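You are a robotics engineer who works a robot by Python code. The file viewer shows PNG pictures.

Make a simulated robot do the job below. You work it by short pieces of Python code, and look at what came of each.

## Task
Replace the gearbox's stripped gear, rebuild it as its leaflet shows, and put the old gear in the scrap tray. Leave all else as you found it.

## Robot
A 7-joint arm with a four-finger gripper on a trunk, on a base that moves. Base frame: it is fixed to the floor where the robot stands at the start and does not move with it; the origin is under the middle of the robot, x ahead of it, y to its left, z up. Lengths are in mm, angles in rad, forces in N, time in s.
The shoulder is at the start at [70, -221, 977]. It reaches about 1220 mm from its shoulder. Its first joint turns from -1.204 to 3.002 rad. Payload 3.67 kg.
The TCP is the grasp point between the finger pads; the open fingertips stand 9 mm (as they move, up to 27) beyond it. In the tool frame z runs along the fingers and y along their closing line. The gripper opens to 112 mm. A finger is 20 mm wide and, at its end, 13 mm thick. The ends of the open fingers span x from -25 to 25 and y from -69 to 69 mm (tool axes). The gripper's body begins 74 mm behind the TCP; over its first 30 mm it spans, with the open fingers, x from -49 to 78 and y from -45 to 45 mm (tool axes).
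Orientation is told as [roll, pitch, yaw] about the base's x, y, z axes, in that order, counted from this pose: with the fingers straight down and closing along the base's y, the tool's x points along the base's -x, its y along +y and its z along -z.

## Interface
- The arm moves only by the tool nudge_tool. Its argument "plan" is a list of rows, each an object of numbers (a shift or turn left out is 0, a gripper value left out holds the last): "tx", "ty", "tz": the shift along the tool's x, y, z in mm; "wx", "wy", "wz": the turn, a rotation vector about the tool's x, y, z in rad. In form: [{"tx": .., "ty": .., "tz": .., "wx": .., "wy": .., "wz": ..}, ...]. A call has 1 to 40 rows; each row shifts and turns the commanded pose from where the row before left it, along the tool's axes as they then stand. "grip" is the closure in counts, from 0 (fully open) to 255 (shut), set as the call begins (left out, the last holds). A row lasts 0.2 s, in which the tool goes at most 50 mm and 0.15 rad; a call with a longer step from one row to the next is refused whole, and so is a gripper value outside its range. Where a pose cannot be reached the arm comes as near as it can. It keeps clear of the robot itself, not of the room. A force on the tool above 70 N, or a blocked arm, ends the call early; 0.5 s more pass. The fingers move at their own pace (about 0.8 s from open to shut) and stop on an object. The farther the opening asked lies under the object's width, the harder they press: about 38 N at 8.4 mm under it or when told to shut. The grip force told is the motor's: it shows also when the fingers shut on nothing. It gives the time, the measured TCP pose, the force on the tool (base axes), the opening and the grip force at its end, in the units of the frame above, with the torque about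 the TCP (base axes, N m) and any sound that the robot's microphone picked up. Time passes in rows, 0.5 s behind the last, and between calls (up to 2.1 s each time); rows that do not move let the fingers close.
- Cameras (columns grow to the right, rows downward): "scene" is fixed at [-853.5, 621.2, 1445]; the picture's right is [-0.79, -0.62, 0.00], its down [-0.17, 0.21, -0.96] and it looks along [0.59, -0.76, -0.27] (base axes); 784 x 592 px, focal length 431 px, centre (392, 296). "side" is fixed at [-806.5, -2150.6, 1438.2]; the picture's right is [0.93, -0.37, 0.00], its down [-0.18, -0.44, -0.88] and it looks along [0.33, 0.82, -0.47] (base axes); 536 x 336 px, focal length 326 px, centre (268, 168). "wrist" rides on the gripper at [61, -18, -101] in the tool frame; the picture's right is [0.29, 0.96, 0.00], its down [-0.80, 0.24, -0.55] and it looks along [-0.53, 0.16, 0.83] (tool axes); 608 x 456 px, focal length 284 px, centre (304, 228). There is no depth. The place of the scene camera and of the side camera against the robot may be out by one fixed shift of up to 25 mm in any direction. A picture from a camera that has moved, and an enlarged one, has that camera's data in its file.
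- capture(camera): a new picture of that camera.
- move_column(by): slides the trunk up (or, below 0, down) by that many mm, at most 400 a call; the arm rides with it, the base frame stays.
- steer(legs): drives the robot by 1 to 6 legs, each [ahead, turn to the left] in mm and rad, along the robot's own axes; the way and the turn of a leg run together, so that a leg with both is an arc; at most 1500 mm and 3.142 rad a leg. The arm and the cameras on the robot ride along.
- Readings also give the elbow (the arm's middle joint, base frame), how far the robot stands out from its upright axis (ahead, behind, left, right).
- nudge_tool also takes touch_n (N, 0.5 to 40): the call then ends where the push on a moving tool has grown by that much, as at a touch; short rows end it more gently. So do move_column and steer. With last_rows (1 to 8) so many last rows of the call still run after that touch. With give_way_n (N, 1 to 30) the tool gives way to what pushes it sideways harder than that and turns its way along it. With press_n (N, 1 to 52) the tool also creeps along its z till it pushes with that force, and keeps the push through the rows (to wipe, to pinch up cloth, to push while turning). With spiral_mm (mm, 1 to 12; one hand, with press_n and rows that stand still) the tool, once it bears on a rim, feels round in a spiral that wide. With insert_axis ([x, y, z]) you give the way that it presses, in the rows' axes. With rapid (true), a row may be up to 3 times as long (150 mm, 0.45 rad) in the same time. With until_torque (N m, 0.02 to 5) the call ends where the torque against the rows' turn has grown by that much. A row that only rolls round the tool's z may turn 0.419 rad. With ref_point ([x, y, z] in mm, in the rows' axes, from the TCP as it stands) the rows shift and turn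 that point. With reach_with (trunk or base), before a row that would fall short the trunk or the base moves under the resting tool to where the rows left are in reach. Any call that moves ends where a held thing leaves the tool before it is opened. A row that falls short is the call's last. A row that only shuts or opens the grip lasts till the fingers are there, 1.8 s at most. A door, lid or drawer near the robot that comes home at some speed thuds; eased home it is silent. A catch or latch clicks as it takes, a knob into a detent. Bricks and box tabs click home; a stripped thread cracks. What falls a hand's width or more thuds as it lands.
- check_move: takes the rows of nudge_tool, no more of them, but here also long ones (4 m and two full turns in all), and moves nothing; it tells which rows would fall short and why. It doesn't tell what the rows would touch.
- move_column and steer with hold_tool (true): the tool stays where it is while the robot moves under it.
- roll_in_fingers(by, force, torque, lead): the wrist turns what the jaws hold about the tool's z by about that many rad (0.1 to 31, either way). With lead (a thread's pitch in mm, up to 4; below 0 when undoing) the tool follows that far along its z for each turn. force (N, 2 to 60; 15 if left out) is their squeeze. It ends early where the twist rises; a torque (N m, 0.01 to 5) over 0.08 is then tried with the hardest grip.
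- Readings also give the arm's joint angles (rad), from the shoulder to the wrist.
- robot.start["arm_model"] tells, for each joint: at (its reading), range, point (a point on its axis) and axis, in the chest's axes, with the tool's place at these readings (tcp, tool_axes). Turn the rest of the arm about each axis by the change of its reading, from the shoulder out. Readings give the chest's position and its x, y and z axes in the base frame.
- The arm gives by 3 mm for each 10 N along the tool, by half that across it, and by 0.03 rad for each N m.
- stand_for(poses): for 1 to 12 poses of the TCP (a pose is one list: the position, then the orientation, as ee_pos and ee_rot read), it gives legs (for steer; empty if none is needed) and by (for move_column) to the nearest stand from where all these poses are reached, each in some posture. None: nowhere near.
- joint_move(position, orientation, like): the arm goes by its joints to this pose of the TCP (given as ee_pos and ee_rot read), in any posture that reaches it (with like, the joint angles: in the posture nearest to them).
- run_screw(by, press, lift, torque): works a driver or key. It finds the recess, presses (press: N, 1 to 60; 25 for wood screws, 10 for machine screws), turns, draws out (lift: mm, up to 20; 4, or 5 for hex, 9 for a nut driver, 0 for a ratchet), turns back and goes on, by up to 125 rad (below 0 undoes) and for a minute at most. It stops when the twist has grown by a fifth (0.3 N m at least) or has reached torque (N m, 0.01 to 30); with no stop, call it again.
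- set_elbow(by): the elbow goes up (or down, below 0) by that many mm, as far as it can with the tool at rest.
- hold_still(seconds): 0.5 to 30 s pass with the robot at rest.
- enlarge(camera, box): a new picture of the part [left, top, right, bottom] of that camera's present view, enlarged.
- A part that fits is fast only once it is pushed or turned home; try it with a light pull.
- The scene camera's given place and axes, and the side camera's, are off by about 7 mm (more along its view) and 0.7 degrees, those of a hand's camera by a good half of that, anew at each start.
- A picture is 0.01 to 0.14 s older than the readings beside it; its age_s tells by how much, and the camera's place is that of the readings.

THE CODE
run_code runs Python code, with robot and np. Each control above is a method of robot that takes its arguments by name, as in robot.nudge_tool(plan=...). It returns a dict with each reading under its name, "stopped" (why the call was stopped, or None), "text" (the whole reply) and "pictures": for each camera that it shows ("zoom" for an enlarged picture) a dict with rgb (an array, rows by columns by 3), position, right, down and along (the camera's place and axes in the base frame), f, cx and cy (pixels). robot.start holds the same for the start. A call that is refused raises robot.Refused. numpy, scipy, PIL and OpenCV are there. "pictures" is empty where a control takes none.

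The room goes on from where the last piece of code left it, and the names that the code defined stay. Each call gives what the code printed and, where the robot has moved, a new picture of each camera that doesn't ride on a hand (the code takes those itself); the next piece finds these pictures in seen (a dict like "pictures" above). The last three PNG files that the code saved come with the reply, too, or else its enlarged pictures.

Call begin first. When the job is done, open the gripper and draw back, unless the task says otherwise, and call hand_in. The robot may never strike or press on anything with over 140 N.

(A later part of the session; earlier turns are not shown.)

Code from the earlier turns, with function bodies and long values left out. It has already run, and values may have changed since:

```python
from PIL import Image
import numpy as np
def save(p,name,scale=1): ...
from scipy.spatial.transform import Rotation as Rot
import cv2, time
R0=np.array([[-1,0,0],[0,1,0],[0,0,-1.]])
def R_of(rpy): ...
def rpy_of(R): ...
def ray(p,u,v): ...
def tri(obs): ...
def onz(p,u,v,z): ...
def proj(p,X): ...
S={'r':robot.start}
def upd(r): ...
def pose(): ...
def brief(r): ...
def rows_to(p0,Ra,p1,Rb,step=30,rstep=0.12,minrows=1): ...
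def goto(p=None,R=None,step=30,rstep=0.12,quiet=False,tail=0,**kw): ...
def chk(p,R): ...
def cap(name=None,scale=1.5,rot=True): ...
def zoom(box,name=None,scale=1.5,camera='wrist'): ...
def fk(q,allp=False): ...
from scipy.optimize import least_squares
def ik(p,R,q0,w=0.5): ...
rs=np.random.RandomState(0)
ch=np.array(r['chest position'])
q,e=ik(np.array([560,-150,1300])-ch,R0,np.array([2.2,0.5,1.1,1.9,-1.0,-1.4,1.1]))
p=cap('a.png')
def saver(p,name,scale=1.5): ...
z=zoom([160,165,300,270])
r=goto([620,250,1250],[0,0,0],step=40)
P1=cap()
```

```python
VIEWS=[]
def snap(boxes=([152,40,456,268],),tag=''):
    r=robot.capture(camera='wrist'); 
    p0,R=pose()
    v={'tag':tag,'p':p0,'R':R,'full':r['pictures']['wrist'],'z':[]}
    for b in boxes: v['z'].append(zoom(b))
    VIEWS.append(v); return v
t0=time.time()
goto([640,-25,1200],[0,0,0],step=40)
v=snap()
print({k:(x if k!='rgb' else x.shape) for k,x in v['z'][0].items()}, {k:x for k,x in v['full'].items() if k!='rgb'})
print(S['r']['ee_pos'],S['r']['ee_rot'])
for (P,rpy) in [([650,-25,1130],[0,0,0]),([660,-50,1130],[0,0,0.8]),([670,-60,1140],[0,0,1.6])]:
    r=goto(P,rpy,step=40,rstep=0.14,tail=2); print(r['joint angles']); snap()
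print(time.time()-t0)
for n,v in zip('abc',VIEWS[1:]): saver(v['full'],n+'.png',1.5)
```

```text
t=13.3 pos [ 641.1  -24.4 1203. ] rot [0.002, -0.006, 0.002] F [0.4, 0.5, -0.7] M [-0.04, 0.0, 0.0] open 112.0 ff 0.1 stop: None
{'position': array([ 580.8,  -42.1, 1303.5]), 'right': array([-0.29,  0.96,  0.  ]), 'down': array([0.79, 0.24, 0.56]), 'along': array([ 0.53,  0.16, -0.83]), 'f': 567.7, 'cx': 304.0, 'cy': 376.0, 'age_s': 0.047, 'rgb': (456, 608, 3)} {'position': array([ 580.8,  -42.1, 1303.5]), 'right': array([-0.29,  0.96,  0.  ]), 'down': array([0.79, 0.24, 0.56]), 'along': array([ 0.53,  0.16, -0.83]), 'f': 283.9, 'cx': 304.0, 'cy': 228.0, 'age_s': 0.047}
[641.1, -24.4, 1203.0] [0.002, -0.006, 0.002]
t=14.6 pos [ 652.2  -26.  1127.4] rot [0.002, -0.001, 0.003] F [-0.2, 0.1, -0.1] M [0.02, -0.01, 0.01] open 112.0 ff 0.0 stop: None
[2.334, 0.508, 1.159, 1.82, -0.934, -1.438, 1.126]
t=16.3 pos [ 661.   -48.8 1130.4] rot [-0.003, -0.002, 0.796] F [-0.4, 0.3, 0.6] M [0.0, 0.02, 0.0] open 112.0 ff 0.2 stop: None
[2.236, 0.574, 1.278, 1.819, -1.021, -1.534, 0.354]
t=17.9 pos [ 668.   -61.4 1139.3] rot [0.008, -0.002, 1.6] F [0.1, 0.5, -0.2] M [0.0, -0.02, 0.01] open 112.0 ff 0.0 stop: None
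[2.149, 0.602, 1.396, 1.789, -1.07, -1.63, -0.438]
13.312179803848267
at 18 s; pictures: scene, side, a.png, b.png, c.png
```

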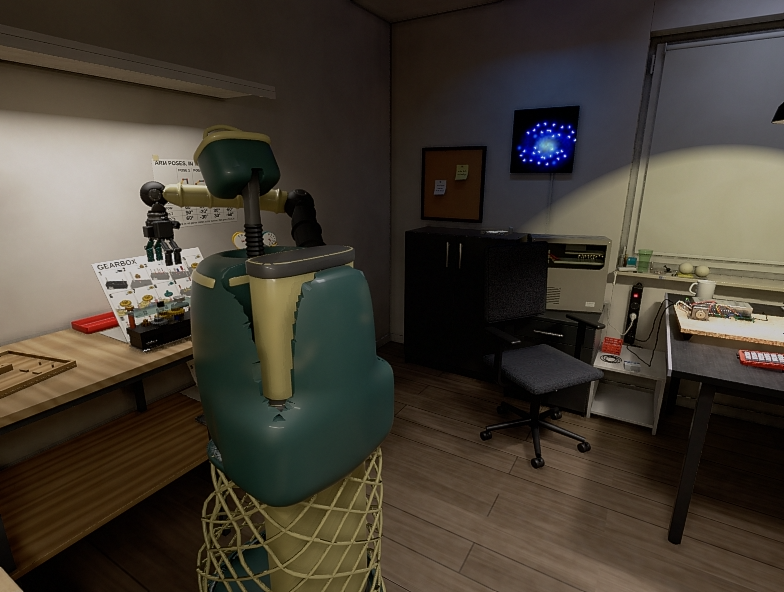

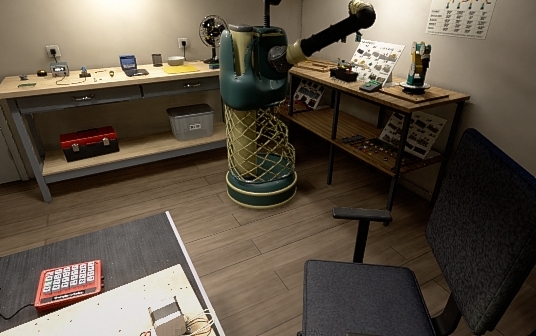

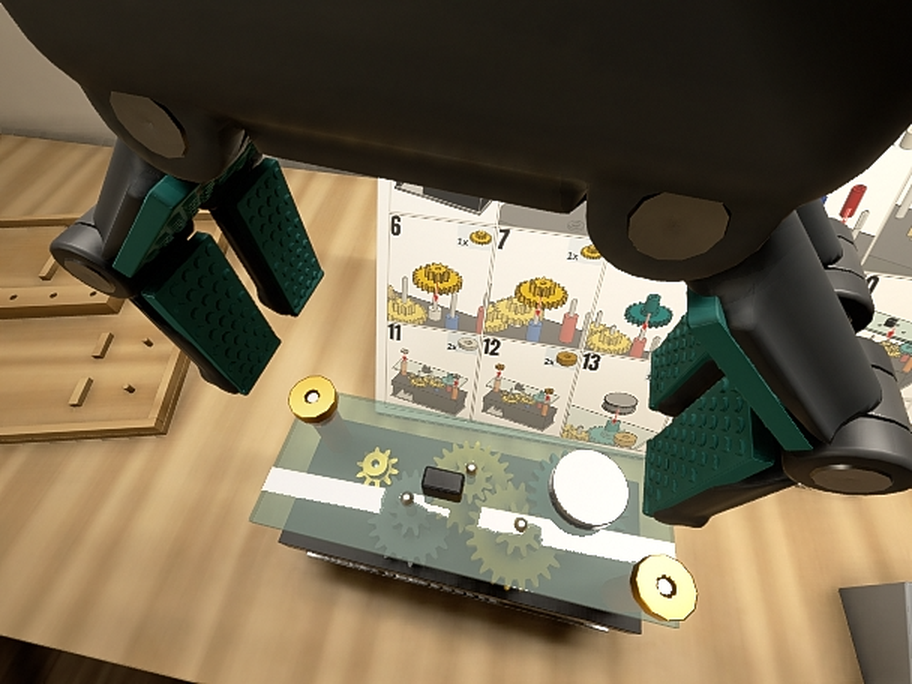

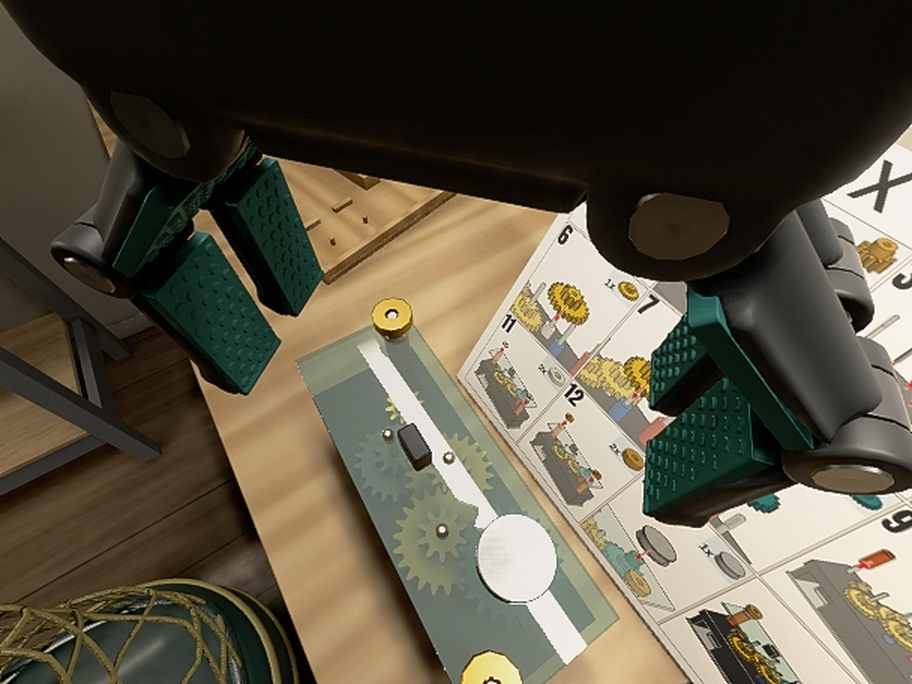

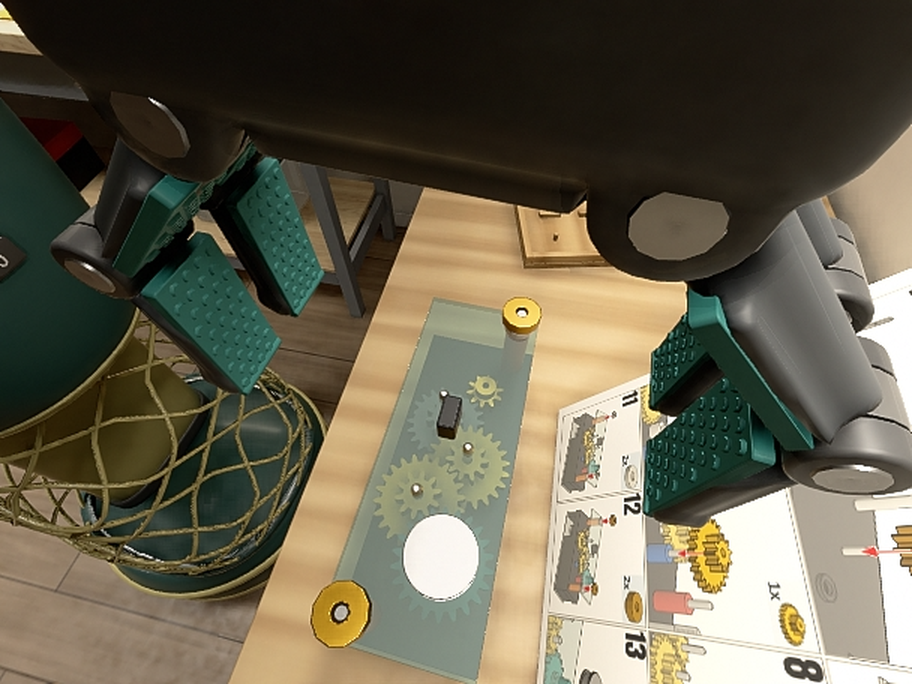

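```python
for (P,rpy) in [([690,-40,1140],[0,0,2.4]),([700,-10,1140],[0,0,3.1]),([680,-40,1140],[0,0,1.6]),([660,-25,1140],[0,0,0.3]),([660,10,1140],[0,0,-0.8]),([680,20,1140],[0,0,-1.5]),([660,0,1140],[0,0,-0.4]),([610,-25,1110],[0,-0.4,0]),([700,-25,1150],[0,0.3,0]),([650,-90,1130],[0.35,0,0]),([650,50,1130],[-0.3,0,0]),([690,-100,1200],[0,0,0])]:
    p0,Ra=pose()
    c=robot.check_move(plan=rows_to(p0,Ra,np.array(P,float),R_of(rpy),100,0.3))['text']
    if 'every row' not in c: print(P,rpy,c); continue
    r=goto(P,rpy,step=40,rstep=0.14,tail=2); snap()
print(len(VIEWS))
ims=[cv2.resize(v['full']['rgb'][::-1,::-1],(380,285)) for v in VIEWS]
while len(ims)%4: ims.append(ims[0]*0)
Image.fromarray(np.vstack([np.hstack(ims[i:i+4]) for i in range(0,len(ims),4)])).save('a.png')
```

```text
t=19.9 pos [ 690.5  -39.9 1142.4] rot [0.002, 0.007, 2.398] F [-0.4, -0.2, -0.2] M [0.02, 0.02, 0.0] open 112.0 ff 0.0 stop: None
t=21.5 pos [ 700.2  -10.4 1138.8] rot [0.0, -0.002, 3.108] F [-0.1, 0.7, 0.1] M [-0.01, -0.01, 0.01] open 112.0 ff 0.0 stop: None
t=24.4 pos [ 680.1  -39.9 1140.6] rot [-0.001, -0.005, 1.596] F [-0.1, 0.4, 0.3] M [-0.01, -0.02, 0.0] open 112.0 ff 0.1 stop: None
t=27.1 pos [ 660.6  -23.3 1140.2] rot [-0.002, -0.003, 0.301] F [0.3, 0.6, -0.3] M [-0.05, -0.03, -0.01] open 112.0 ff 0.1 stop: None
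t=29.6 pos [ 658.6    8.5 1138.2] rot [-0.004, 0.003, -0.803] F [0.1, 0.2, 0.4] M [-0.03, 0.0, -0.02] open 112.0 ff 0.1 stop: None
t=31.4 pos [ 679.4   20.  1140.6] rot [-0.001, 0.001, -1.5] F [0.2, 0.3, -0.7] M [0.0, 0.04, 0.02] open 112.0 ff 0.1 stop: None
t=33.5 pos [ 660.6    0.2 1139.9] rot [0.007, -0.002, -0.4] F [0.1, 0.1, 0.4] M [-0.03, 0.02, 0.01] open 112.0 ff 0.0 stop: None
t=35.0 pos [ 610.2  -23.6 1107.9] rot [-0.011, -0.398, 0.007] F [-0.1, 0.2, 0.7] M [0.0, 0.0, -0.03] open 112.0 ff 0.0 stop: None
t=36.8 pos [ 701.1  -26.2 1150.1] rot [0.01, 0.298, 0.006] F [0.4, -0.2, 0.9] M [0.01, -0.02, 0.0] open 112.0 ff 0.0 stop: None
t=38.5 pos [ 649.7  -91.4 1130.3] rot [0.34, 0.001, -0.005] F [-1.1, 0.0, 0.4] M [0.01, 0.0, -0.01] open 112.0 ff 0.0 stop: None
t=40.4 pos [ 648.    49.5 1132.3] rot [-0.3, 0.001, 0.001] F [-0.3, -0.6, -0.3] M [-0.01, 0.02, -0.01] open 112.0 ff 0.0 stop: None
t=42.4 pos [ 690.9  -98.8 1199.7] rot [0.005, 0.0, -0.001] F [0.3, -0.3, 0.3] M [0.0, 0.02, 0.01] open 112.0 ff 0.1 stop: None
16
at 42 s; pictures: scene, side, a.png
```

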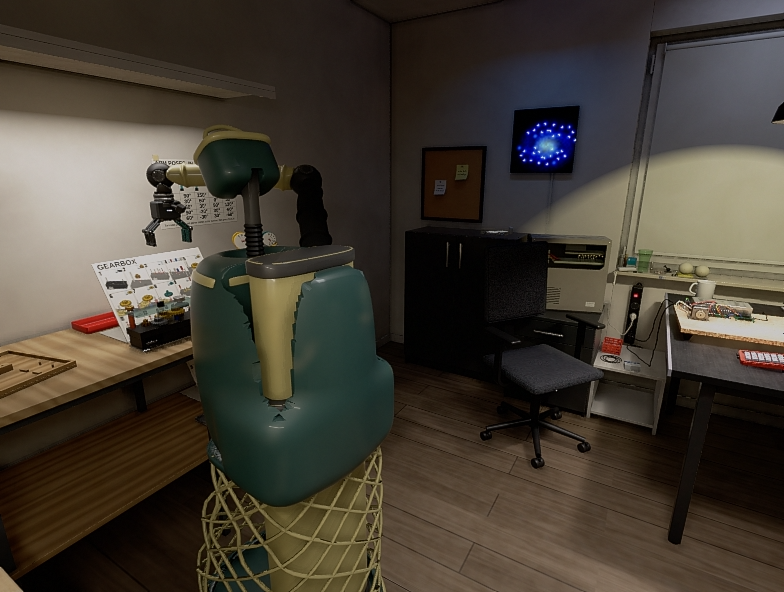

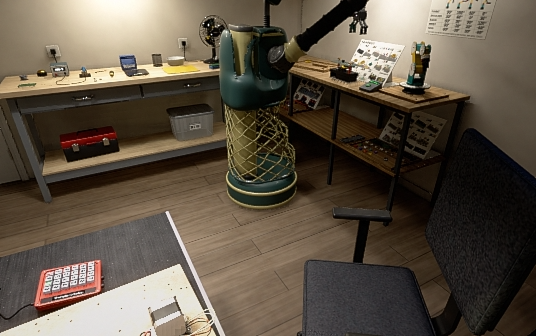

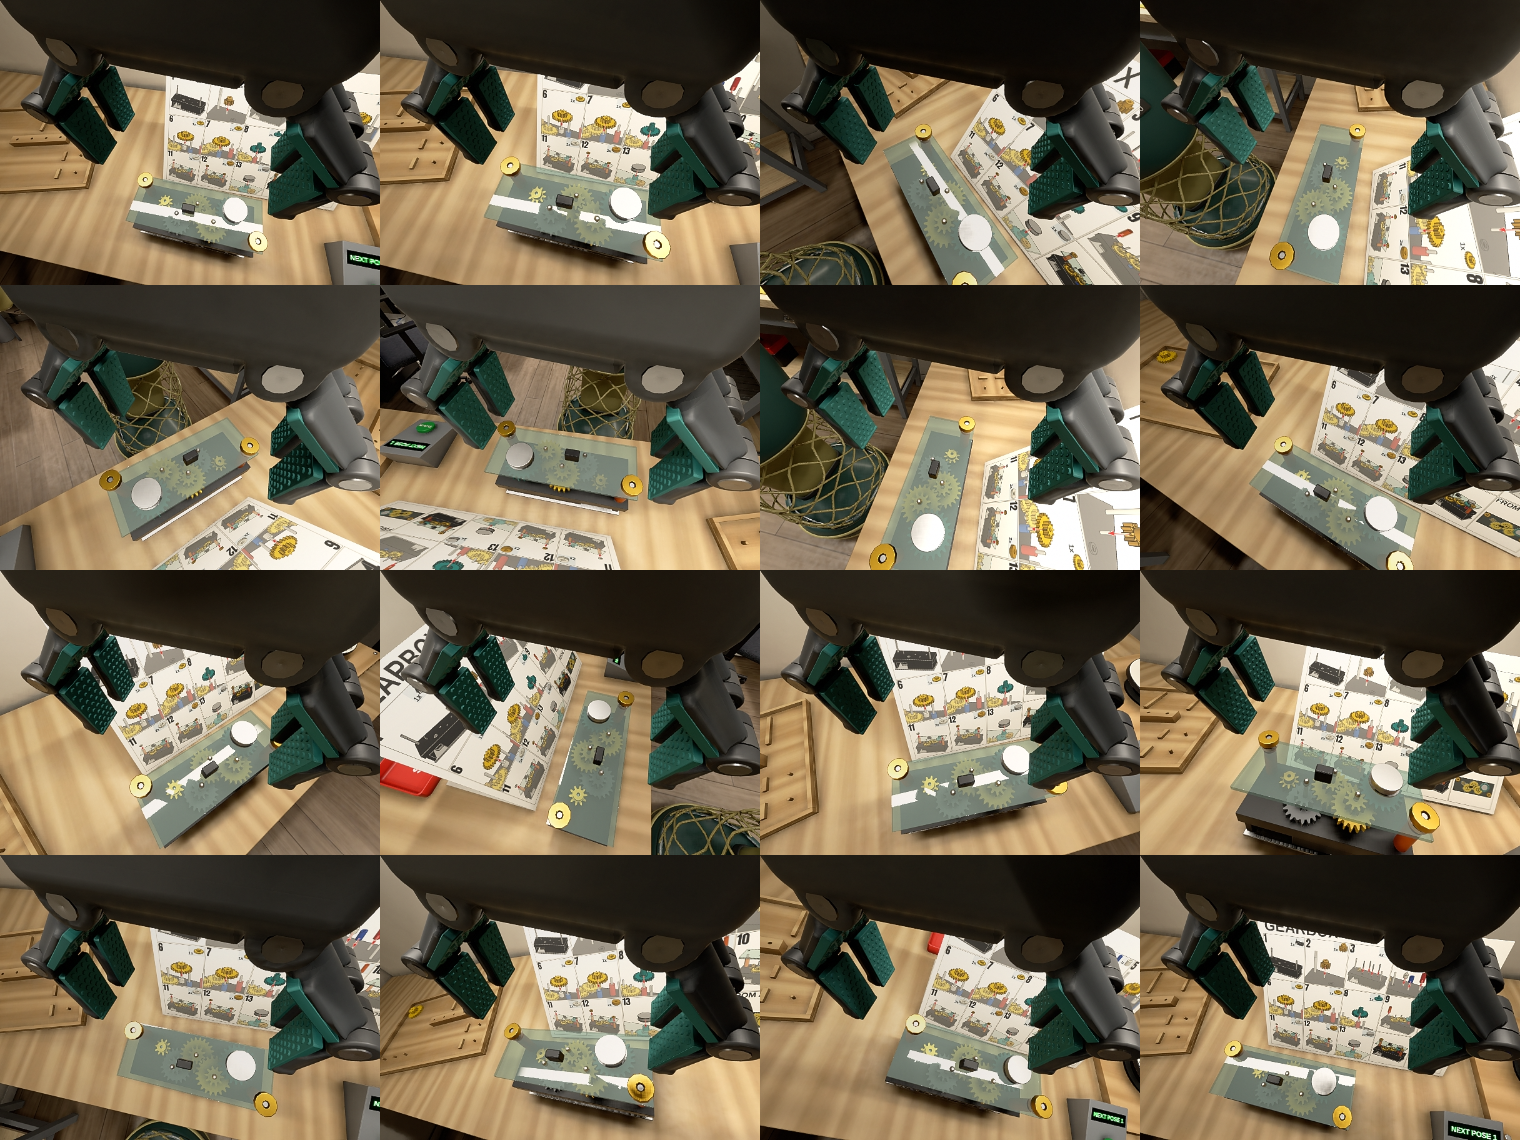

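```python
def camR(p):
    M=np.array([p['right'],p['down'],p['along']],float).T
    U,_,Vt=np.linalg.svd(M); return U@Vt
# gripper mask from stack of views
st=np.stack([v['full']['rgb'].astype(float) for v in VIEWS])
mx=np.percentile(st.mean(3),85,axis=0)
gm=(st[...,0].max(0)<150)
gm=cv2.morphologyEx(gm.astype(np.uint8),cv2.MORPH_CLOSE,np.ones((9,9)))
gm=cv2.dilate(gm,np.ones((9,9)))
gm[:150,:60]=0
GM=gm
sift=cv2.SIFT_create(3000)
def feats(p,full):
    g=cv2.cvtColor(p['rgb'].astype(np.uint8),cv2.COLOR_RGB2GRAY)
    k,d=sift.detectAndCompute(g,None)
    pts=np.array([x.pt for x in k])+0.5-0.25
    uv=np.c_[(pts[:,0]-p['cx'])/p['f']*283.9+304,(pts[:,1]-p['cy'])/p['f']*283.9+228].astype(int)
    ok=GM[np.clip(uv[:,1],0,455),np.clip(uv[:,0],0,607)]==0
    return pts[ok],d[ok]
F=[feats(v['z'][0],False) for v in VIEWS]
bf=cv2.BFMatcher()
X=[]
for i in range(16):
  for j in range(i+1,16):
    m=bf.knnMatch(F[i][1],F[j][1],k=2)
    for a,b in m:
        if a.distance<0.7*b.distance:
            x,e=tri([(VIEWS[i]['z'][0],*F[i][0][a.queryIdx]),(VIEWS[j]['z'][0],*F[j][0][a.trainIdx])])
            if max(e)<3 and 700<x[0]<950 and 850<x[2]<1150 and np.linalg.norm(VIEWS[i]['full']['position']-VIEWS[j]['full']['position'])>60: X.append(x)
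X=np.array(X);print(len(X))
best=None
for k in range(500):
    s=X[rs.choice(len(X),3,replace=False)];n=np.cross(s[1]-s[0],s[2]-s[0]);n/=np.linalg.norm(n)+1e-9
    inl=abs((X-s[0])@n)<4
    if best is None or inl.sum()>best.sum(): best=inl
c=X[best].mean(0);n=np.linalg.svd(X[best]-c)[2][2];n*=np.sign(n[2]);print(best.sum(),c,n)
LC,LN=c,n
Image.fromarray(GM*255).save('a.png')
```

```text
7838
5410 [783.57 -13.19 940.64] [-0.86 -0.1   0.5 ]
at 42 s; pictures: a.png
```

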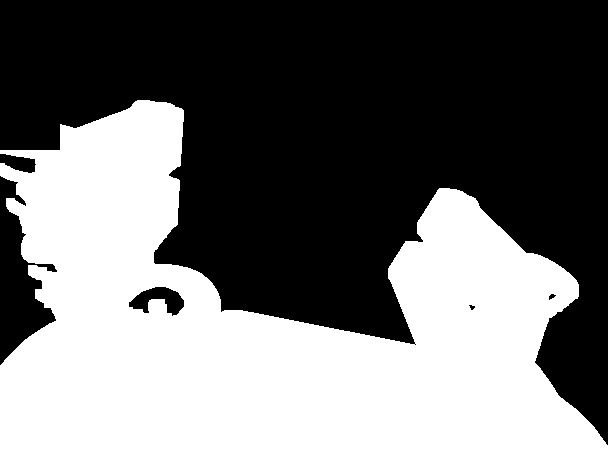

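```python
E1=np.cross([0,0,1],LN);E1/=np.linalg.norm(E1);E2=np.cross(LN,E1)
print(E1,E2)
RES=0.5
ga,gb=np.meshgrid(np.arange(-140,330,RES),np.arange(230,-80,-RES))
GP=LC+ga[...,None]*E1+gb[...,None]*E2
CAL=dict(t=np.zeros(3),w=np.zeros(3),s=1.0)
def fix(p,cal=None):
    cal=cal or CAL
    R=camR(p); Rt=R@Rot.from_rotvec(cal['w']).as_matrix()
    return dict(rgb=p['rgb'],position=np.array(p['position'])+R@cal['t'],right=Rt[:,0],down=Rt[:,1],along=Rt[:,2],f=p['f']*cal['s'],cx=p['cx'],cy=p['cy'])
def projN(p,X):
    d=X-np.array(p['position']); z=d@np.array(p['along'])
    return np.stack([p['cx']+p['f']*(d@np.array(p['right']))/z,p['cy']+p['f']*(d@np.array(p['down']))/z],-1),z
def warp(p,G,color=False):
    uv,z=projN(p,G); uv=(uv-0.5).astype(np.float32)
    src=p['rgb'].astype(np.uint8)
    if not color: src=cv2.cvtColor(src,cv2.COLOR_RGB2GRAY)
    im=cv2.remap(src,uv[...,0],uv[...,1],cv2.INTER_CUBIC)
    H,W=src.shape[:2]
    ok=(uv[...,0]>1)&(uv[...,0]<W-2)&(uv[...,1]>1)&(uv[...,1]<H-2)&(z>0)
    return im,ok,uv
def rect(p):
    im,ok,uv=warp(p,GP)
    u=((uv[...,0]-p['cx'])/p['f']*283.9+304);v=((uv[...,1]-p['cy'])/p['f']*283.9+228)
    ok&=GM[np.clip(v,0,455).astype(int),np.clip(u,0,607).astype(int)]==0
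    return im,ok
def match_all(pics,ref):
    Rs=[rect(fix(p)) for p in pics]
    im0,ok0=rect(fix(ref)); h=24;sr=22
    m=cv2.erode(ok0.astype(np.uint8),np.ones((2*h+1,2*h+1)))
    m[(gb<-50)|(ga<-105)|(ga>300)]=0
    cs=cv2.goodFeaturesToTrack(cv2.GaussianBlur(im0,(0,0),1.5),200,0.02,20,mask=m,blockSize=15).reshape(-1,2).astype(int)
    obs=[]
    for k,(x,y) in enumerate(cs):
        if min(x,y)<h+sr or x+h+sr>=im0.shape[1] or y+h+sr>=im0.shape[0]: continue
        T=cv2.GaussianBlur(im0,(0,0),1.0)[y-h:y+h+1,x-h:x+h+1]
        for i,(im,ok) in enumerate(Rs):
            if not ok[y-h-6:y+h+7,x-h-6:x+h+7].all(): continue
            c=cv2.matchTemplate(cv2.GaussianBlur(im[y-h-sr:y+h+sr+1,x-h-sr:x+h+sr+1],(0,0),1.0),T,cv2.TM_CCOEFF_NORMED)
            _,mv,_,(a,b)=cv2.minMaxLoc(c)
            if mv<0.85 or a in(0,2*sr) or b in(0,2*sr): continue
            da=0.5*(c[b,a-1]-c[b,a+1])/(c[b,a-1]-2*mv+c[b,a+1]);db=0.5*(c[b-1,a]-c[b+1,a])/(c[b-1,a]-2*mv+c[b+1,a])
            Xw=GP[y,x]+E1*(a+da-sr)*RES-E2*(b+db-sr)*RES
            obs.append((k,i,*proj(fix(pics[i]),Xw)))
    return np.array(obs),np.array([GP[y,x] for x,y in cs])
pics=[v['z'][0] for v in VIEWS]+[v['full'] for v in VIEWS]
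def BA(obs,P3,pics,frees=True):
    k=obs[:,0].astype(int);i=obs[:,1].astype(int)
    Rs=np.array([camR(p) for p in pics]);Ps=np.array([p['position'] for p in pics],float)
    f=np.array([p['f'] for p in pics]);cx=np.array([p['cx'] for p in pics]);cy=np.array([p['cy'] for p in pics])
    ab0=np.c_[(P3-LC)@E1,(P3-LC)@E2]
    def res(x):
        t=x[:3];w=x[3:6]*1e-3;s=1+x[6]*1e-3*frees;pl=x[7:10];ab=x[10:].reshape(-1,2)
        Xp=LC+ab[:,:1]*E1+ab[:,1:]*E2+(pl[0]+ab@pl[1:]*1e-2)[:,None]*LN
        Rt=Rs@Rot.from_rotvec(w).as_matrix();C=Ps+Rs@t
        d=np.einsum('nij,ni->nj',Rt[i],Xp[k]-C[i])
        return np.r_[(np.c_[s*d[:,0]/d[:,2]-(obs[:,2]-cx[i])/f[i],s*d[:,1]/d[:,2]-(obs[:,3]-cy[i])/f[i]]*284).ravel(),1e-3*(ab-ab0).ravel(),1e-3*x[6]]
    s=least_squares(res,np.r_[np.zeros(10),ab0.ravel()],loss='soft_l1',f_scale=0.3,max_nfev=40)
    e=s.fun[:2*len(obs)].reshape(-1,2)
    print('t',s.x[:3],'w',s.x[3:6],'s',s.x[6],'pl',s.x[7:10],'med',np.median(np.linalg.norm(e,axis=1)))
    return s.x,e
for it in range(2):
    obs,P3=match_all(pics,VIEWS[15]['z'][0]);print(len(obs),np.bincount(obs[:,1].astype(int)))
    x,e=BA(obs,P3,pics,frees=(it==1))
    CAL=dict(t=x[:3],w=x[3:6]*1e-3,s=1+x[6]*1e-3*(it==1))
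for j in range(32):
    m=obs[:,1]==j
    if m.any(): print(j,m.sum(),np.median(e[m],0),e[m].std(0))
```

```text
[ 0.12 -0.99  0.  ] [0.49 0.06 0.87]
2024 [ 85  55  40  18   9   3  23  56  56  66  72  73  48  62  63 122  86  77
  61  29  38  52  37  68  98 105  92  77  76  78  78 121]
t [ 0.88  5.33 -6.94] w [ 3.8  -3.87  2.82] s 7.094185456482786e-15 pl [ 1.77  0.91 -0.41] med 0.5115780818402136
2233 [ 94  64  44  19   9   6  25  61  62  74  82  81  57  71  71 132  97  87
  66  34  40  55  41  73 106 112 100  84  83  87  86 130]
t [ 0.88  5.49 -4.71] w [ 4.62 -4.26  3.97] s -6.552690904504682 pl [ 1.76  0.95 -0.12] med 0.5228223708175328
0 94 [-0.25 -0.74] [0.06 0.09]
1 64 [ 0.12 -0.02] [0.07 0.11]
2 44 [ 0.6  -0.35] [0.13 0.05]
3 19 [-0.18  0.57] [0.06 0.1 ]
4 9 [0.04 0.59] [0.07 0.07]
5 6 [ 0.15 -0.69] [0.13 0.05]
6 25 [0.13 0.24] [0.11 0.08]
7 61 [-0.41  0.4 ] [0.07 0.05]
8 62 [-0.03  0.56] [0.09 0.06]
9 74 [ 0.19 -0.16] [0.2  0.08]
10 82 [-0.45 -0.22] [0.07 0.06]
11 81 [-0.26 -0.19] [0.14 0.13]
12 57 [-0.19 -0.72] [0.08 0.16]
13 71 [0.28 0.23] [0.26 0.1 ]
14 71 [0.49 0.35] [0.11 0.1 ]
15 132 [0.02 0.24] [0.11 0.15]
16 97 [-0.26 -0.73] [0.05 0.08]
17 87 [0.12 0.  ] [0.08 0.14]
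18 66 [ 0.64 -0.33] [0.29 0.11]
19 34 [-0.13  0.61] [0.09 0.12]
20 40 [-0.01  0.46] [0.1  0.14]
21 55 [ 0.22 -0.91] [0.19 0.21]
22 41 [0.23 0.21] [0.21 0.16]
23 73 [-0.42  0.39] [0.08 0.07]
24 106 [-0.01  0.55] [0.09 0.06]
25 112 [ 0.1  -0.17] [0.27 0.09]
26 100 [-0.46 -0.22] [0.09 0.07]
27 84 [-0.25 -0.22] [0.13 0.13]
28 83 [-0.2  -0.73] [0.08 0.17]
29 87 [0.33 0.17] [0.26 0.14]
30 86 [0.56 0.35] [0.13 0.12]
31 130 [0.03 0.25] [0.09 0.16]
at 42 s; pictures: none, as the robot has not moved
```

```python
from scipy.sparse import lil_matrix
v=VIEWS[1]; RC_nom=np.mean([vv['R'].T@camR(vv['full']) for vv in VIEWS],0); U,_,Vt=np.linalg.svd(RC_nom); RC_nom=U@Vt
TC_nom=np.mean([vv['R'].T@(vv['full']['position']-vv['p']) for vv in VIEWS],0); print(RC_nom,TC_nom)
def BA2(obs,P3,pics,nv,sp=0.35,sr=0.001,frees=False):
    k=obs[:,0].astype(int);i=obs[:,1].astype(int)
    Rs=np.array([camR(p) for p in pics]);Ps=np.array([p['position'] for p in pics],float)
    f=np.array([p['f'] for p in pics]);cx=np.array([p['cx'] for p in pics]);cy=np.array([p['cy'] for p in pics])
    ab0=np.c_[(P3-LC)@E1,(P3-LC)@E2]; vi=np.arange(len(pics))%nv
    def res(x):
        t=x[:3];w=x[3:6]*1e-3;s=1+x[6]*1e-3*frees;pl=x[7:10];pv=x[10:10+6*nv].reshape(nv,6);ab=x[10+6*nv:].reshape(-1,2)
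        Xp=LC+ab[:,:1]*E1+ab[:,1:]*E2+(pl[0]+ab@pl[1:]*1e-2)[:,None]*LN
        Rt=Rot.from_rotvec(pv[vi,3:]*sr).as_matrix()@Rs@Rot.from_rotvec(w).as_matrix();C=Ps+Rs@t+pv[vi,:3]*sp
        d=np.einsum('nij,ni->nj',Rt[i],Xp[k]-C[i])
        e=(np.c_[s*d[:,0]/d[:,2]-(obs[:,2]-cx[i])/f[i],s*d[:,1]/d[:,2]-(obs[:,3]-cy[i])/f[i]]*284).ravel()/0.15
        e=np.sign(e)*np.sqrt(2*(np.sqrt(1+e*e)-1))
        return np.r_[e,pv.ravel(),1e-3*(ab-ab0).ravel(),1e-3*x[6]]
    s=least_squares(res,np.r_[CAL['t'],CAL['w']*1e3,np.zeros(4+6*nv),ab0.ravel()],max_nfev=25)
    e=s.fun[:2*len(obs)].reshape(-1,2)*0.15
    cov=np.linalg.inv(s.jac.T@s.jac)
    print('t',s.x[:3],'w',s.x[3:6],'s',s.x[6],'pl',s.x[7:10],'med',np.median(np.linalg.norm(e,axis=1)),'sd',np.sqrt(np.diag(cov))[:7])
    return s.x
x=BA2(obs,P3,pics,16,frees=True)
x=BA2(obs,P3,pics,16)
PV=x[10:106].reshape(16,6)*[.35,.35,.35,1,1,1];print(PV)
CAL=dict(t=x[:3],w=x[3:6]*1e-3,s=1.0)
print('cam in tool',TC_nom+RC_nom@CAL['t'])
def fixv(j,p):
    q=fix(p);Rr=Rot.from_rotvec(PV[j,3:]*1e-3).as_matrix()
    for kk in('right','down','along'): q[kk]=Rr@q[kk]
    q['position']=q['position']+PV[j,:3]; return q
ZV=[fixv(j,VIEWS[j]['z'][0]) for j in range(16)]; FV=[fixv(j,VIEWS[j]['full']) for j in range(16)]
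def ortho(p,c,z,hx,hy,res=0.25):
    # image: up=+x, left=+y
    yy,xx=np.meshgrid(c[1]+hy-(np.arange(int(2*hy/res))+0.5)*res,c[0]+hx-(np.arange(int(2*hx/res))+0.5)*res)
    im,ok,_=warp(p,np.stack([xx,yy,np.full_like(xx,z)],-1),True); im[~ok]=0
    return im
ims=[ortho(ZV[j],(675,-25),1000,70,140,0.4) for j in (0,1,3,5,9,11)]
Image.fromarray(np.vstack([np.hstack(ims[i:i+2]) for i in (0,2,4)])).save('a.png')
```

```text
[[ 0.29 -0.8  -0.53]
 [ 0.96  0.24  0.16]
 [ 0.   -0.55  0.83]] [  61.18  -18.25 -100.66]
t [ 0.72  3.86 -4.62] w [ 2.69 -1.2  -5.71] s -0.19662091185821887 pl [ 1.85 -0.15 -0.51] med 0.034512032173173536 sd [0.2  0.43 0.97 0.41 1.   1.53 0.73]
t [ 0.72  3.87 -4.62] w [ 2.71 -1.2  -5.71] s -4.507762519607745e-15 pl [ 1.9  -0.15 -0.52] med 0.034400735573049214 sd [   0.2     0.43    0.97    0.41    1.      1.53 1000.  ]
[[-0.78 -0.44 -0.05 -0.51  0.99 -0.84]
 [-0.25 -0.15  0.8   0.83  0.2  -0.75]
 [-0.33  0.24 -0.71 -0.36  0.31 -0.25]
 [ 0.16  0.47 -0.34 -0.15 -0.83  0.48]
 [-0.06  0.02 -0.63  0.13  0.65  1.36]
 [ 0.51 -0.33  0.02 -1.12 -0.79  1.03]
 [-0.12  0.12 -0.49  0.16  0.55 -1.13]
 [ 0.48 -0.13 -0.08 -0.12 -0.8  -0.65]
 [ 0.31 -0.25  0.65 -0.75 -0.65  0.04]
 [ 0.21  0.    0.44  0.36 -0.34 -0.76]
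 [-0.18 -0.68  0.13 -0.08  0.52  0.15]
 [-0.06 -0.09 -0.18 -0.13  0.49 -0.1 ]
 [-0.37 -0.54 -0.11 -0.3   0.17 -0.69]
 [ 0.45  0.51 -0.77 -1.18 -1.3   0.86]
 [-0.4   0.72  0.71 -0.95 -0.03  2.09]
 [ 0.43  0.51  0.6   1.27 -0.07 -1.1 ]]
cam in tool [  60.76  -17.37 -106.64]
at 42 s; pictures: a.png
```

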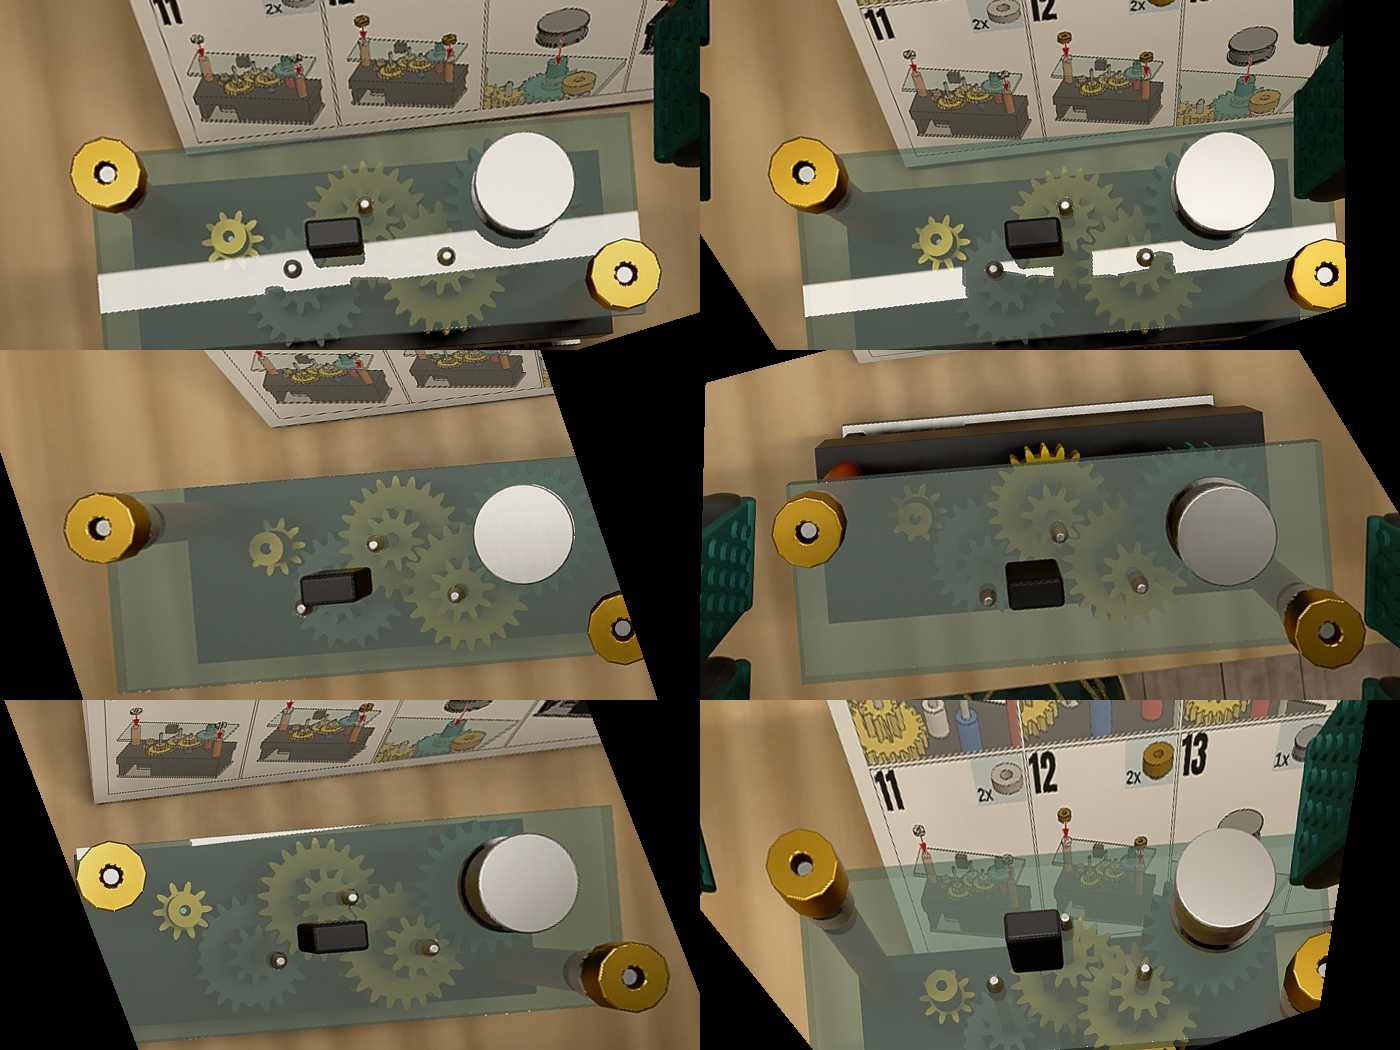

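```python
def tri_ortho(items,c,z,hx,hy,res):
    obs=[]
    for p,u,v in items:
        X=np.array([c[0]+hx-v*res,c[1]+hy-u*res,z]); obs.append((p,*proj(p,X)))
    return tri(obs)
pk=dict(
 L={0:(107,174),1:(107,174),3:(101,177),5:(108,181),9:(111,176),11:(103,168)},
 R={0:(624,274),1:(624,274),3:(623,278),5:(630,282),9:(631,277)},
 s1={0:(293,268),1:(294,269),3:(301,258),5:(288,249),9:(280,261),11:(294,280)},
 s2={0:(365,204),1:(365,205),3:(375,193),5:(360,186),9:(353,198),11:(365,218)},
 s3={0:(446,256),1:(445,256),3:(455,244),5:(442,238),9:(434,248),11:(445,268)},
 pul={0:(525,181),1:(525,181),3:(524,184),5:(528,185),9:(529,183),11:(525,177)},
 knob={0:(334,235),1:(334,235),3:(329,240),5:(335,241),9:(340,236),11:(332,227)},
 plateFL={0:(102,345),3:(118,342),5:(102,334),11:(100,357)},
 plateBR={0:(630,113),5:(615,92),9:(610,106),11:(633,127)},
 baseFL={3:(198,312),5:(129,273)},
)
for k,d in pk.items(): print(k,tri_ortho([(ZV[j],*uv) for j,uv in d.items()],(675,-25),1000,70,140,0.4))
# table height from leaflet bottom corner & tray
p1=fix(P1)
for nm,(u,v) in dict(gear=(215,467),trayFL=(58,722),trayFR=(620,686),trayBR=(600,403),scrapFL=(812,452),edge1=(0,805),edge2=(450,910)).items():
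    print(nm,onz(p1,608-u/2,456-v/2,880))
```

```text
L (array([ 674.18,   70.79, 1004.14]), [0.11, 0.59, 0.5, 0.13, 0.16, 0.42])
R (array([ 634.67, -133.64, 1004.31]), [0.32, 0.68, 0.34, 0.73, 0.05])
s1 (array([639.86,  -0.51, 989.02]), [0.29, 0.33, 0.27, 0.31, 0.11, 0.29])
s2 (array([666.46, -30.68, 988.83]), [0.09, 0.25, 0.54, 0.08, 0.45, 0.27])
s3 (array([645.11, -64.39, 989.2 ]), [0.41, 0.48, 0.51, 0.41, 0.26, 0.07])
pul (array([ 671.78,  -94.63, 1002.66]), [0.1, 0.24, 0.31, 0.49, 0.13, 0.43])
knob (array([ 650.24,  -18.78, 1004.69]), [0.34, 0.52, 0.49, 0.53, 0.59, 0.47])
plateFL (array([606.16,  77.04, 991.79]), [1.55, 2.58, 0.55, 2.72])
plateBR (array([ 705.11, -141.27,  986.76]), [0.25, 2.51, 0.84, 3.53])
baseFL (array([601.04,  79.26, 931.83]), [0.19, 0.19])
gear [731.71 690.87 880.  ]
trayFL [501.39 653.58 880.  ]
trayFR [652.76 249.79 880.  ]
trayBR [922.33 351.24 880.  ]
scrapFL [925.68 126.64 880.  ]
edge1 [446.01 649.52 880.  ]
edge2 [486.06 317.53 880.  ]
at 42 s; pictures: none, as the robot has not moved
```

```python
r=upd(robot.steer(legs=[[0,1.0]])); print(r['text'])
chk([690,640,1120],[0,0,0.6])
```

```text
time_s: 45.5
ee_pos: [462.9, 523.9, 1200.9]
ee_rot: [0.005, 0.0, 0.987]
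force: [-0.1, -0.3, -0.7]
moment: [-0.01, 0.01, 0.0]
opening: 112.0
finger_force: 0.1
joint angles: [2.407, 0.567, 1.11, 1.686, -0.888, -1.553, 0.948]
elbow: [608.0, 60.5, 1405.2]
trunk travel left (down, up): [-525.0, 315.0]
robot x, y, heading: [0.6, 2.1, 0.987]
stands out: [747.0, 280.0, 300.0, 568.0]
chest position: [0.4, -0.5, 1076.0]
chest axes: [[0.5497, 0.8354, -0.0003], [-0.8354, 0.5497, 0.0001], [0.0002, 0.0002, 1.0]]
every row is in reach
at 46 s; pictures: scene, side
```

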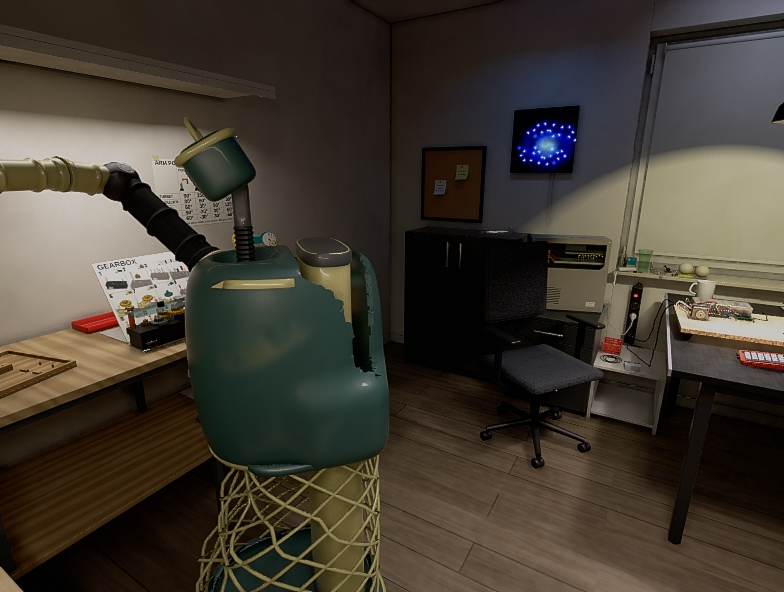

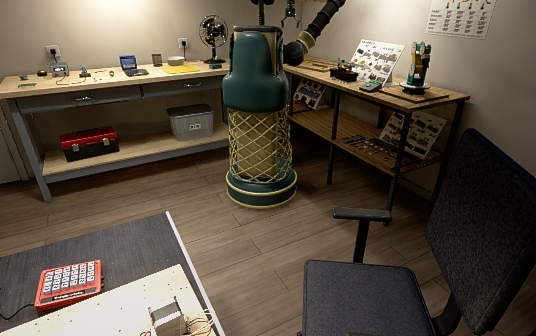

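```python
goto([640,500,1180],[0,0,0.35],tail=1); T0=fix(cap()); saver(T0,'a.png',2)
goto([700,670,1030],[0,0,0.35],tail=1); T1=fix(cap()); saver(T1,'b.png',2)
def toolpose_from_pic(p):
    R=camR(p)@RC_nom.T; return np.array(p['position'])-R@TC_nom,R
for k in range(3):
    r=upd(robot.nudge_tool(plan=[dict(tx=0.)])); brief(r)
for k in range(4):
    r=upd(robot.nudge_tool(plan=[dict(tx=0.5)])); brief(r)
for k in range(4):
    r=upd(robot.nudge_tool(plan=[dict(tx=-0.5)])); brief(r)
```

```text
t=48.0 pos [ 639.9  500.2 1178.7] rot [0.0, 0.002, 0.352] F [-0.4, -0.2, 0.2] M [-0.01, 0.0, -0.01] open 112.0 ff 0.0 stop: None
t=50.2 pos [ 698.3  670.9 1029. ] rot [0.0, 0.002, 0.352] F [0.6, 0.6, 0.4] M [-0.04, 0.04, 0.0] open 112.0 ff 0.1 stop: None
t=50.7 pos [ 699.2  669.4 1029.4] rot [0.0, 0.002, 0.352] F [0.6, 0.4, -0.2] M [0.0, 0.01, 0.04] open 112.0 ff 0.1 stop: None
t=50.9 pos [ 698.9  669.2 1029.6] rot [0.0, 0.002, 0.352] F [-1.1, 0.0, 0.3] M [0.03, 0.0, 0.05] open 112.0 ff 0.1 stop: None
t=51.2 pos [ 699.   669.2 1029.5] rot [0.0, 0.002, 0.352] F [0.2, 0.4, 0.0] M [-0.02, 0.03, -0.03] open 112.0 ff 0.0 stop: None
t=51.8 pos [ 698.1  671.4 1029.6] rot [0.0, 0.002, 0.352] F [0.0, 0.5, -0.4] M [-0.04, 0.02, 0.03] open 112.0 ff 0.0 stop: None
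t=52.4 pos [ 698.5  668.4 1030.3] rot [0.0, 0.002, 0.352] F [0.3, 0.3, 0.8] M [0.01, 0.0, 0.0] open 112.0 ff 0.0 stop: None
t=52.7 pos [ 698.6  668.4 1030.2] rot [0.0, 0.002, 0.352] F [0.2, -0.1, 0.6] M [-0.01, 0.0, 0.0] open 112.0 ff 0.1 stop: None
t=53.0 pos [ 698.6  668.4 1030.2] rot [0.0, 0.002, 0.352] F [0.1, 0.1, -0.1] M [0.0, 0.02, 0.02] open 112.0 ff 0.0 stop: None
t=53.3 pos [ 698.6  668.4 1030.2] rot [0.0, 0.002, 0.352] F [-0.8, 0.1, -1.2] M [0.02, 0.0, -0.01] open 112.0 ff 0.0 stop: None
t=54.0 pos [ 698.4  669.9 1030.9] rot [0.0, 0.002, 0.352] F [0.1, -0.1, 0.3] M [0.01, -0.01, 0.03] open 112.0 ff 0.0 stop: None
t=54.4 pos [ 698.4  668.5 1032. ] rot [0.0, 0.002, 0.352] F [0.0, 0.6, 0.4] M [-0.03, 0.0, 0.03] open 112.0 ff 0.1 stop: None
t=55.1 pos [ 699.6  669.7 1030.8] rot [0.0, 0.002, 0.352] F [0.8, 0.6, 0.0] M [0.02, 0.02, -0.02] open 112.0 ff 0.0 stop: None
at 55 s; pictures: scene, side, a.png, b.png
```

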